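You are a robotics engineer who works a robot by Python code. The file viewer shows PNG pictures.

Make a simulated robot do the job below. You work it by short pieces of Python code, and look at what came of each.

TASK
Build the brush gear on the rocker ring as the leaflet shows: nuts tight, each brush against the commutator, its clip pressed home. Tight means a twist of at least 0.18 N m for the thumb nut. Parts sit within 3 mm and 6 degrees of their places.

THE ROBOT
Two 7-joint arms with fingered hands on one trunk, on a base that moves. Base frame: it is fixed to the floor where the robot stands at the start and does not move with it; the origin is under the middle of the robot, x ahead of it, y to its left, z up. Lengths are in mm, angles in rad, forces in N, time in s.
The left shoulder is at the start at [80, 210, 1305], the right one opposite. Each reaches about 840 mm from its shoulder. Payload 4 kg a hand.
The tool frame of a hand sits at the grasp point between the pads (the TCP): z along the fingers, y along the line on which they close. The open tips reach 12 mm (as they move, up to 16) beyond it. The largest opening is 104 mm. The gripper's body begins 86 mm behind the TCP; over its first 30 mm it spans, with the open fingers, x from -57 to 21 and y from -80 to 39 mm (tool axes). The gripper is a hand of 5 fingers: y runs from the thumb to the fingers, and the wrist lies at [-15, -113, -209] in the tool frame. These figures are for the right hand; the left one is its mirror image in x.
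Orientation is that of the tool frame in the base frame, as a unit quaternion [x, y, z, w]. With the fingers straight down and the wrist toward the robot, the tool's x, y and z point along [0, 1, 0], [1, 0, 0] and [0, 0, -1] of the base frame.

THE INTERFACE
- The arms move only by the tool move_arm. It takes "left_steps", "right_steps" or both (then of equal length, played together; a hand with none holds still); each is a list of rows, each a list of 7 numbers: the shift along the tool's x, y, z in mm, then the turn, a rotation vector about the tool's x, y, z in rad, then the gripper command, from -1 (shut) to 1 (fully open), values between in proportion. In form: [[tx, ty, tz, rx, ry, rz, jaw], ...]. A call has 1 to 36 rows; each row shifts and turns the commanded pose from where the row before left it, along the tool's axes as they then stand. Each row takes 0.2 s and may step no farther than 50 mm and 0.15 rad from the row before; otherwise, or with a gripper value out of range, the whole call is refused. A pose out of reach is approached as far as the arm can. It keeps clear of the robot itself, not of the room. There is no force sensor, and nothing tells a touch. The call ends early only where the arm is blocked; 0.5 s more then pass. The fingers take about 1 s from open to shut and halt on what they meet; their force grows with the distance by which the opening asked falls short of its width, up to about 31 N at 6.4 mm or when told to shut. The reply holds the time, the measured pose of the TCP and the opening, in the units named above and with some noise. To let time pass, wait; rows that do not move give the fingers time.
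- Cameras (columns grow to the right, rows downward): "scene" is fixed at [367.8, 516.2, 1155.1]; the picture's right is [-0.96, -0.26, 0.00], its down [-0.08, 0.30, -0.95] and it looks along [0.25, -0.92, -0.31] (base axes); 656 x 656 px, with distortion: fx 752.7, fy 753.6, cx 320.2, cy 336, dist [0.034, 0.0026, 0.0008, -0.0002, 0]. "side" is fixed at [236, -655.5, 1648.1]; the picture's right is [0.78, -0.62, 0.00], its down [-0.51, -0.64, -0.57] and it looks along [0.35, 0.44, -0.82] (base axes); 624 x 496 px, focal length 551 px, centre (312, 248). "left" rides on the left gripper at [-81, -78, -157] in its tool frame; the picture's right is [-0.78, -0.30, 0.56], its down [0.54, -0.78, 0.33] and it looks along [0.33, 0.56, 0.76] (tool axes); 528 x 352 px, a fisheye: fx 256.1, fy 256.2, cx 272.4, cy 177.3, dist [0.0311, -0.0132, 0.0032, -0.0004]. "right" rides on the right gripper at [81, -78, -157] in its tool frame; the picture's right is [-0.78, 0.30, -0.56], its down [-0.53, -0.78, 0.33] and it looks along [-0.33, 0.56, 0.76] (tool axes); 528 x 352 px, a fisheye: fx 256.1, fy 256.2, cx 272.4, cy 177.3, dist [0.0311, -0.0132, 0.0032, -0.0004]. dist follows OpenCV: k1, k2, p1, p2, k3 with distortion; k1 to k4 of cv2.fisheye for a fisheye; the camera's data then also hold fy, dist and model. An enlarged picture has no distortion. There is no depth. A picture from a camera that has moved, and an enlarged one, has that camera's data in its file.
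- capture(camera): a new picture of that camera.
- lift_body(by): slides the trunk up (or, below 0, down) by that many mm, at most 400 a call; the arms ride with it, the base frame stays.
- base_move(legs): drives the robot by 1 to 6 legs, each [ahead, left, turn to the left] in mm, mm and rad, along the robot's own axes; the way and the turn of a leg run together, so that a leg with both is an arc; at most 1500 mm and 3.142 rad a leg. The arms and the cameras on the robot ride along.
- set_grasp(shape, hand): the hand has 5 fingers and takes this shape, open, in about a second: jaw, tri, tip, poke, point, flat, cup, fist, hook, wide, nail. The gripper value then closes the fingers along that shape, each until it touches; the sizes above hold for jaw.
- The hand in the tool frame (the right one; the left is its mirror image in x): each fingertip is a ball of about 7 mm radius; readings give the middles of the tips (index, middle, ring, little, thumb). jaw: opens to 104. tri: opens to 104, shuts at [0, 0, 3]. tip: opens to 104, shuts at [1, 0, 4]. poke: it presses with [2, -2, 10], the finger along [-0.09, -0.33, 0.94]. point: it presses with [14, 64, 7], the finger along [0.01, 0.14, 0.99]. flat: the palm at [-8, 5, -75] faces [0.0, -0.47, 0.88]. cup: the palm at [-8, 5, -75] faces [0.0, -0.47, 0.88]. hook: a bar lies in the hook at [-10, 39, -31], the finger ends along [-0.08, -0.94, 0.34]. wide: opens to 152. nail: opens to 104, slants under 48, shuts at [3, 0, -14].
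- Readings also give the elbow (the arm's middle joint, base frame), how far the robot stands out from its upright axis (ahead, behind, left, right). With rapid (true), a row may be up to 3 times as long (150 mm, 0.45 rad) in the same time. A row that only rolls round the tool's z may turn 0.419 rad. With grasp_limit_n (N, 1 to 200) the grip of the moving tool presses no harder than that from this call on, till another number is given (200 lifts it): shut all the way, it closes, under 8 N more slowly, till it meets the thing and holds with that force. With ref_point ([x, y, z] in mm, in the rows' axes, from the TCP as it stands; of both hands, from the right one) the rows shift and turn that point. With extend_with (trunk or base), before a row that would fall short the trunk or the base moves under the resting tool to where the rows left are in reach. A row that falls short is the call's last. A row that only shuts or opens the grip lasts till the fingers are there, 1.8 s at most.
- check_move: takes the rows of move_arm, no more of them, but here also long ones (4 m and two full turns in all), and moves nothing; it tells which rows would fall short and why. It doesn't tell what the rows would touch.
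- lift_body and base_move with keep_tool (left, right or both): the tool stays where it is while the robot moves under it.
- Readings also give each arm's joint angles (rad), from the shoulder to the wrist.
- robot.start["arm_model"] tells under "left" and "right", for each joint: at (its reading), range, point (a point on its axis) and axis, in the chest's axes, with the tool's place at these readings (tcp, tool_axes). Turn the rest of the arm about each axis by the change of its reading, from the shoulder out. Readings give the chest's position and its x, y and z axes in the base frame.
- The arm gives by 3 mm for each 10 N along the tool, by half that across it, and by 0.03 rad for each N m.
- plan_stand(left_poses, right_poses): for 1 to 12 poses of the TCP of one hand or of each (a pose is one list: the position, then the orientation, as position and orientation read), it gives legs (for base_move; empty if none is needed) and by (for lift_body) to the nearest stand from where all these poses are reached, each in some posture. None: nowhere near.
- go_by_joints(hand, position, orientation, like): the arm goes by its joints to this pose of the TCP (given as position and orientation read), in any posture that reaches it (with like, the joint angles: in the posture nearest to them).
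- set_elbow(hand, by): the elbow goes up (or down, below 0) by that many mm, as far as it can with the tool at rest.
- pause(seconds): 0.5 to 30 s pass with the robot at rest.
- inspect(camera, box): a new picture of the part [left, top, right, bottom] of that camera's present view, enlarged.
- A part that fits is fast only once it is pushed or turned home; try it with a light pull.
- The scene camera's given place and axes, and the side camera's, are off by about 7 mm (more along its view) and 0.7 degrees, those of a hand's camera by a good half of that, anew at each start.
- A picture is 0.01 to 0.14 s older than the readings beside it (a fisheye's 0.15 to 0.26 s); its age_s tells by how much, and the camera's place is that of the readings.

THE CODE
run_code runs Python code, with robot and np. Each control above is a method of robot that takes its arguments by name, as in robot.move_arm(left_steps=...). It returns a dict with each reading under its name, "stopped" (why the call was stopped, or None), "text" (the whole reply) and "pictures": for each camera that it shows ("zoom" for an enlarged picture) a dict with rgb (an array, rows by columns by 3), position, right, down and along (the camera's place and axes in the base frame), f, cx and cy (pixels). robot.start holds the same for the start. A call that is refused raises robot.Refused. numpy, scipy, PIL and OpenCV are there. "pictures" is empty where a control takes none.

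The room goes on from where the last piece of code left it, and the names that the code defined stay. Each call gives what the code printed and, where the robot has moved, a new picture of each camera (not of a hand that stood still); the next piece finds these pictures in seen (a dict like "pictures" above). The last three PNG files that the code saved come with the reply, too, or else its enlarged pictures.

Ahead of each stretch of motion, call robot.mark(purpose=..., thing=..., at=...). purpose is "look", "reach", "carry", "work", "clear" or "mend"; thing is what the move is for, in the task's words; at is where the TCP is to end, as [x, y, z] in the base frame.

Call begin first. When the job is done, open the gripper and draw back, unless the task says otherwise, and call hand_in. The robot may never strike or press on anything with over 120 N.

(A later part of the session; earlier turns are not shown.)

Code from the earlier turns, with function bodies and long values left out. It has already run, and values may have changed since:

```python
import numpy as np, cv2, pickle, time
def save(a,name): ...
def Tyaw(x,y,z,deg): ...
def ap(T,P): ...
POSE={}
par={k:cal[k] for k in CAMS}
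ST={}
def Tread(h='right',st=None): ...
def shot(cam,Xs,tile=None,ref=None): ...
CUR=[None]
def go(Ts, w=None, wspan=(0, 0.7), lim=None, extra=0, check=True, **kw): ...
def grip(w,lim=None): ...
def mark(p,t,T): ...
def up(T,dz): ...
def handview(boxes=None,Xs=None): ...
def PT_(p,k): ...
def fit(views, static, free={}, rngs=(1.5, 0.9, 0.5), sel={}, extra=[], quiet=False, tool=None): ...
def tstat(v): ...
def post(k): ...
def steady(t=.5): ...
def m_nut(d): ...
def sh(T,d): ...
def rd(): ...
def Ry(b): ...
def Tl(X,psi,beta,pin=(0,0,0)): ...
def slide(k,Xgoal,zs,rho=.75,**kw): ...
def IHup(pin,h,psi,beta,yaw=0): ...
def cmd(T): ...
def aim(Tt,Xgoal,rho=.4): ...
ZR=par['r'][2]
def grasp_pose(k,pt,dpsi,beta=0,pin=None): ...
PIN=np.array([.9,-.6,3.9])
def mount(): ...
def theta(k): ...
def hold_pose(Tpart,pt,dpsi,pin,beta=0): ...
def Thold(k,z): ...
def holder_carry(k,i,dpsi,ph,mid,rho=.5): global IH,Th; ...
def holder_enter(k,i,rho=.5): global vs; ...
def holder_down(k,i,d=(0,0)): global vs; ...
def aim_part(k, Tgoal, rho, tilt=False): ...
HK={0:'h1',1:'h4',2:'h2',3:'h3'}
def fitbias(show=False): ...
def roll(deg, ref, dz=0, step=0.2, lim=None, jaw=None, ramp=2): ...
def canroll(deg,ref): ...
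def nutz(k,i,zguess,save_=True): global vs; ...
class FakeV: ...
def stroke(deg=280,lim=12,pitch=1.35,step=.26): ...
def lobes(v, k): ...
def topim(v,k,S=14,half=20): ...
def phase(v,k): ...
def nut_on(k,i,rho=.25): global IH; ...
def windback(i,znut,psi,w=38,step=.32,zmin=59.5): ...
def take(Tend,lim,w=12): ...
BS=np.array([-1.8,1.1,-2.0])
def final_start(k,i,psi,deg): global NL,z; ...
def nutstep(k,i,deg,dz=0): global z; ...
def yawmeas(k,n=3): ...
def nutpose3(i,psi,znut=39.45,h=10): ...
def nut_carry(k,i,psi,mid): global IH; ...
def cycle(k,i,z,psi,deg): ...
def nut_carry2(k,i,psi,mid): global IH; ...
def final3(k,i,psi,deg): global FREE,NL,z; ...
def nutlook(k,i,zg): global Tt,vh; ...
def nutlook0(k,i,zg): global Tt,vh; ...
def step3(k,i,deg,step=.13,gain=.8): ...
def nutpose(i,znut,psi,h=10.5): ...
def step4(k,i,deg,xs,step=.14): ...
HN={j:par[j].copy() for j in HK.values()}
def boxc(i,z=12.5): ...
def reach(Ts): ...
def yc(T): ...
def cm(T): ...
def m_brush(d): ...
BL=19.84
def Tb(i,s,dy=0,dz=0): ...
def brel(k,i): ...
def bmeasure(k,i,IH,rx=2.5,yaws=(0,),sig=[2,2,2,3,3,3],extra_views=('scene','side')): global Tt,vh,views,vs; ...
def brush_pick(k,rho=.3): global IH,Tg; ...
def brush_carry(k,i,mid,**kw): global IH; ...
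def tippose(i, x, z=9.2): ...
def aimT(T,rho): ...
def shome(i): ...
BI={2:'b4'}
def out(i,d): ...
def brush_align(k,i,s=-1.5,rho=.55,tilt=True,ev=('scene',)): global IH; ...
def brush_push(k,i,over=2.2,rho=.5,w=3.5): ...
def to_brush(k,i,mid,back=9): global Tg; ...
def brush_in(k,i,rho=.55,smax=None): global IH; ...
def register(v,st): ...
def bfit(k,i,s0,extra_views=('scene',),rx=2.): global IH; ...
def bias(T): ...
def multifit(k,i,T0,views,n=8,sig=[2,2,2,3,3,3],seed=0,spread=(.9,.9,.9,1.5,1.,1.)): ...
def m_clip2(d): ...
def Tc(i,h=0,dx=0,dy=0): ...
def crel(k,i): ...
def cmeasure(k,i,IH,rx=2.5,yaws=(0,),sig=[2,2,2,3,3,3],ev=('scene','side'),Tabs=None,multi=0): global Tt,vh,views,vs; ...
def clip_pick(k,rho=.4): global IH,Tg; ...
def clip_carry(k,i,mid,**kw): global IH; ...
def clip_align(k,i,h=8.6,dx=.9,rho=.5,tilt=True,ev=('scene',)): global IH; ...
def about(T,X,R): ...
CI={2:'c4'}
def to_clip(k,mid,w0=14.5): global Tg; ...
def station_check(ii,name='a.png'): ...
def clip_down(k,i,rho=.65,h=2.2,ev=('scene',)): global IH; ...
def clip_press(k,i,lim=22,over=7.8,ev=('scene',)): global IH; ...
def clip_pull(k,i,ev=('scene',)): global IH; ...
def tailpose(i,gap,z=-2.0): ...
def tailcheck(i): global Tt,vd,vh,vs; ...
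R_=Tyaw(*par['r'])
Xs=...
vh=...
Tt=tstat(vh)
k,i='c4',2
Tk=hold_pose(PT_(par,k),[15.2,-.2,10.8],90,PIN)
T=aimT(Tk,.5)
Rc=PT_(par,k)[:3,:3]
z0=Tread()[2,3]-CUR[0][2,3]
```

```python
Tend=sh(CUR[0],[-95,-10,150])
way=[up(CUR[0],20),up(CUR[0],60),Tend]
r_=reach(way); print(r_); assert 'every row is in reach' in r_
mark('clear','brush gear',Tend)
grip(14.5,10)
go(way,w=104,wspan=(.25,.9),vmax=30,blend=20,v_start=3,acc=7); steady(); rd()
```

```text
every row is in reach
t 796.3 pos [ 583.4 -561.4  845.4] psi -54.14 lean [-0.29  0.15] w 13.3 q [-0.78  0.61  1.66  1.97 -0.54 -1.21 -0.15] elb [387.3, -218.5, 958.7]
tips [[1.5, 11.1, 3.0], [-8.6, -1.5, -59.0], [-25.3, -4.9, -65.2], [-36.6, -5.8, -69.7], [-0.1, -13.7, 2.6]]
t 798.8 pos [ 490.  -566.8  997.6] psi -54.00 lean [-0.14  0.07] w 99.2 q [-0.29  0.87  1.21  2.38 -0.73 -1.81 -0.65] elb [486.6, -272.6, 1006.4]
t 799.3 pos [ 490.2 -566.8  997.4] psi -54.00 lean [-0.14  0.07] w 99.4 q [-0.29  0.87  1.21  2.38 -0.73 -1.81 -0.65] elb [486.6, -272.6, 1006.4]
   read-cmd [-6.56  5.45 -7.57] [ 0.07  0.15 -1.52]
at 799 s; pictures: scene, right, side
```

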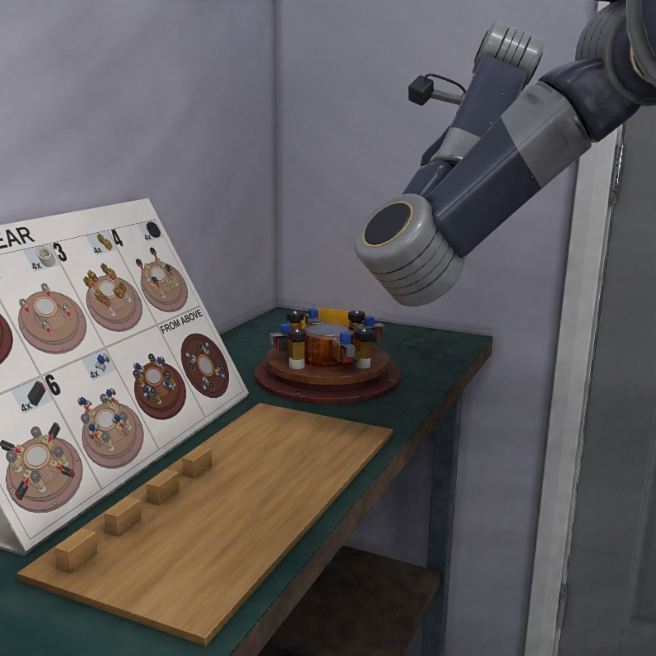

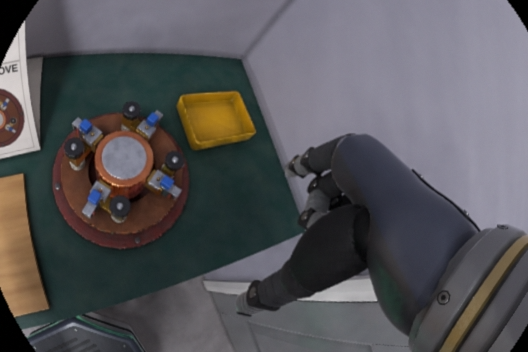

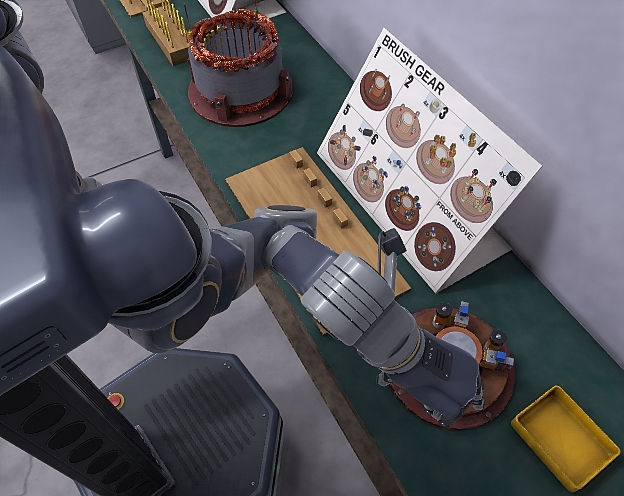

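```python
R_=Tyaw(*par['r'])
Xs=[ap(Tc(j),[0,0,0]) for j in range(4)]+[ap(Tc(j),[25,0,-5]) for j in range(4)]+[post(j)+[0,0,45] for j in range(4)]+[ap(R_,[85*np.cos(a),85*np.sin(a),0]) for a in np.arange(6)*np.pi/3]+[ap(R_,[0,0,39])]
vh=handview(Xs=Xs); register(vh,list(POSE)); vs=shot('scene',Xs[:12])
fr={}
for j in range(4): fr[HK[j]]=[.2,.2,.1,1.5,.2,.2]; fr[BI[j]]=[1,1,.4,1.5,1,1]; fr[CI[j]]=[1,1,1,2,1.5,1.5]
fit([vh,vs],[j for j in POSE if j not in fr],fr,rngs=(1.,.6,.4),quiet=True)
for j in range(4):
    print(j,'holder yaw off %.2f z %.2f'%((par[HK[j]][3]-HN[HK[j]][3]+180)%360-180,par[HK[j]][2]-ZR),'nose r %.2f'%np.linalg.norm(ap(PT_(par,BI[j]),[-BL,0,10])[:2]-par['r'][:2]))
    brel(BI[j],j); crel(CI[j],j)
for n in ['n1','n4','n3','n2']: print(n,phase(vh,n),'z %.2f'%(par[n][2]-ZR))
a=robot.inspect(camera='right',box=[40,95,205,260])['pictures']['zoom']['rgb']
b=robot.inspect(camera='scene',box=[250,280,405,410])['pictures']['zoom']['rgb']
c=robot.inspect(camera='side',box=[378,178,470,280])['pictures']['zoom']['rgb']
def H(im,h=560): return cv2.resize(im,(int(im.shape[1]*h/im.shape[0]),h),interpolation=cv2.INTER_AREA)
save(np.hstack([H(a),H(b),H(c)]),'a.png')
print({k_:ST[k_] for k_ in ST if 'left' in k_ and ('position' in k_ or 'width' in k_)})
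```

```text
registered 1149
0 holder yaw off -1.88 z 13.94 nose r 40.01
nose: depth 25.79  y 0.30  z 0.43 | yaw -1.15 pitch 0.99 roll 0.19
hole: x -0.05 y -0.04 h 0.81 | yaw -0.76 pitch -0.33 roll -0.22 | roller x 0.02 y -0.44
1 holder yaw off -0.98 z 13.83 nose r 40.16
nose: depth 26.22  y 0.19  z -0.23 | yaw -0.65 pitch -0.23 roll 0.20
hole: x -0.02 y -0.06 h 0.77 | yaw 1.83 pitch -0.15 roll -0.01 | roller x -0.00 y 0.76
2 holder yaw off -1.70 z 13.82 nose r 39.97
nose: depth 25.93  y -0.91  z 0.12 | yaw 2.84 pitch 1.17 roll -2.38
hole: x -0.04 y 0.14 h 0.73 | yaw -0.02 pitch -0.18 roll 0.18 | roller x -0.00 y 0.17
3 holder yaw off -2.10 z 13.81 nose r 39.66
nose: depth 26.06  y -0.14  z 0.09 | yaw 1.11 pitch 0.18 roll 0.34
hole: x -0.10 y -0.07 h 0.73 | yaw 1.36 pitch -0.53 roll -0.34 | roller x 0.01 y 0.47
n1 (15.600099358229002, 0.29, 233) z 39.35
n4 (18.35429313894251, 0.32, 212) z 39.35
n3 (22.82927003198391, 0.29, 360) z 39.35
n2 (16.908852389085858, 0.26, 236) z 39.35
{'left_position': [397.6, 184.1, 629.5], 'left_width': 104.0}
at 799 s; pictures: a.png
```

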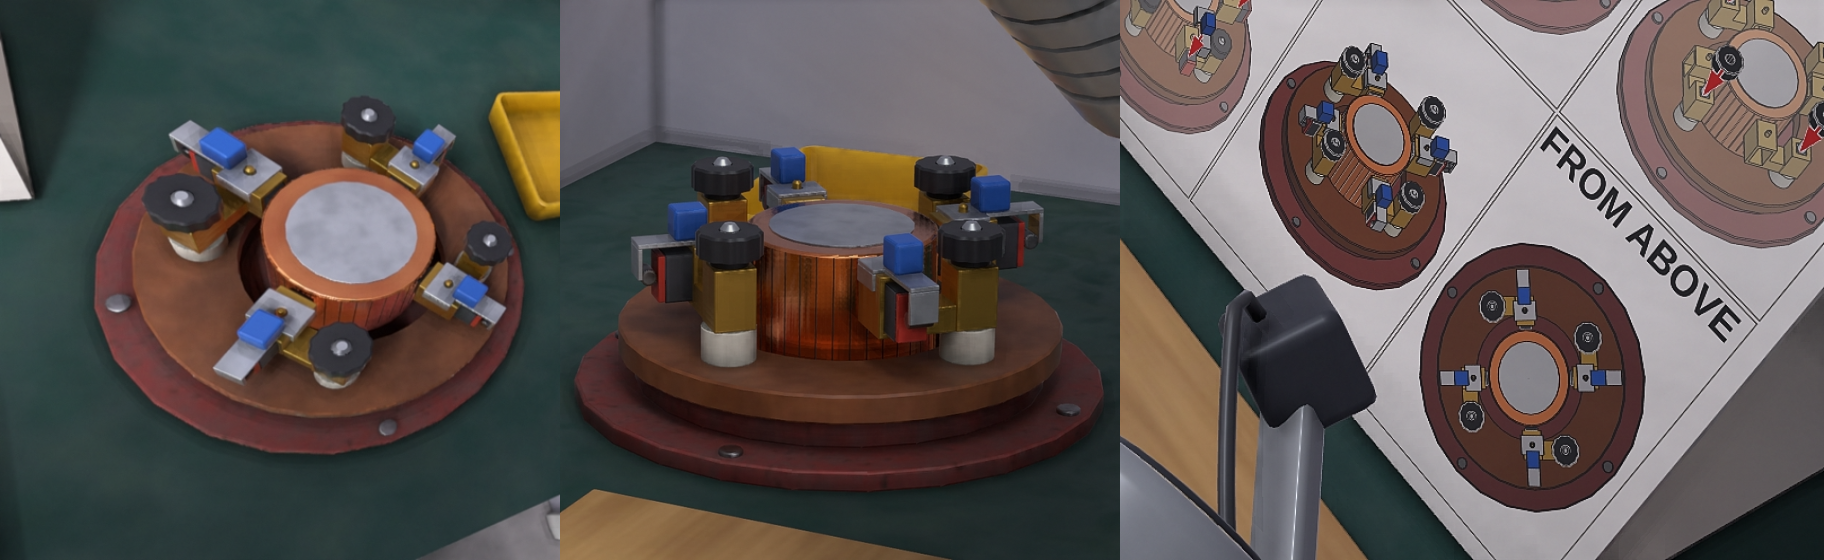

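Request:
hand_in()

```text
Handed in.
```

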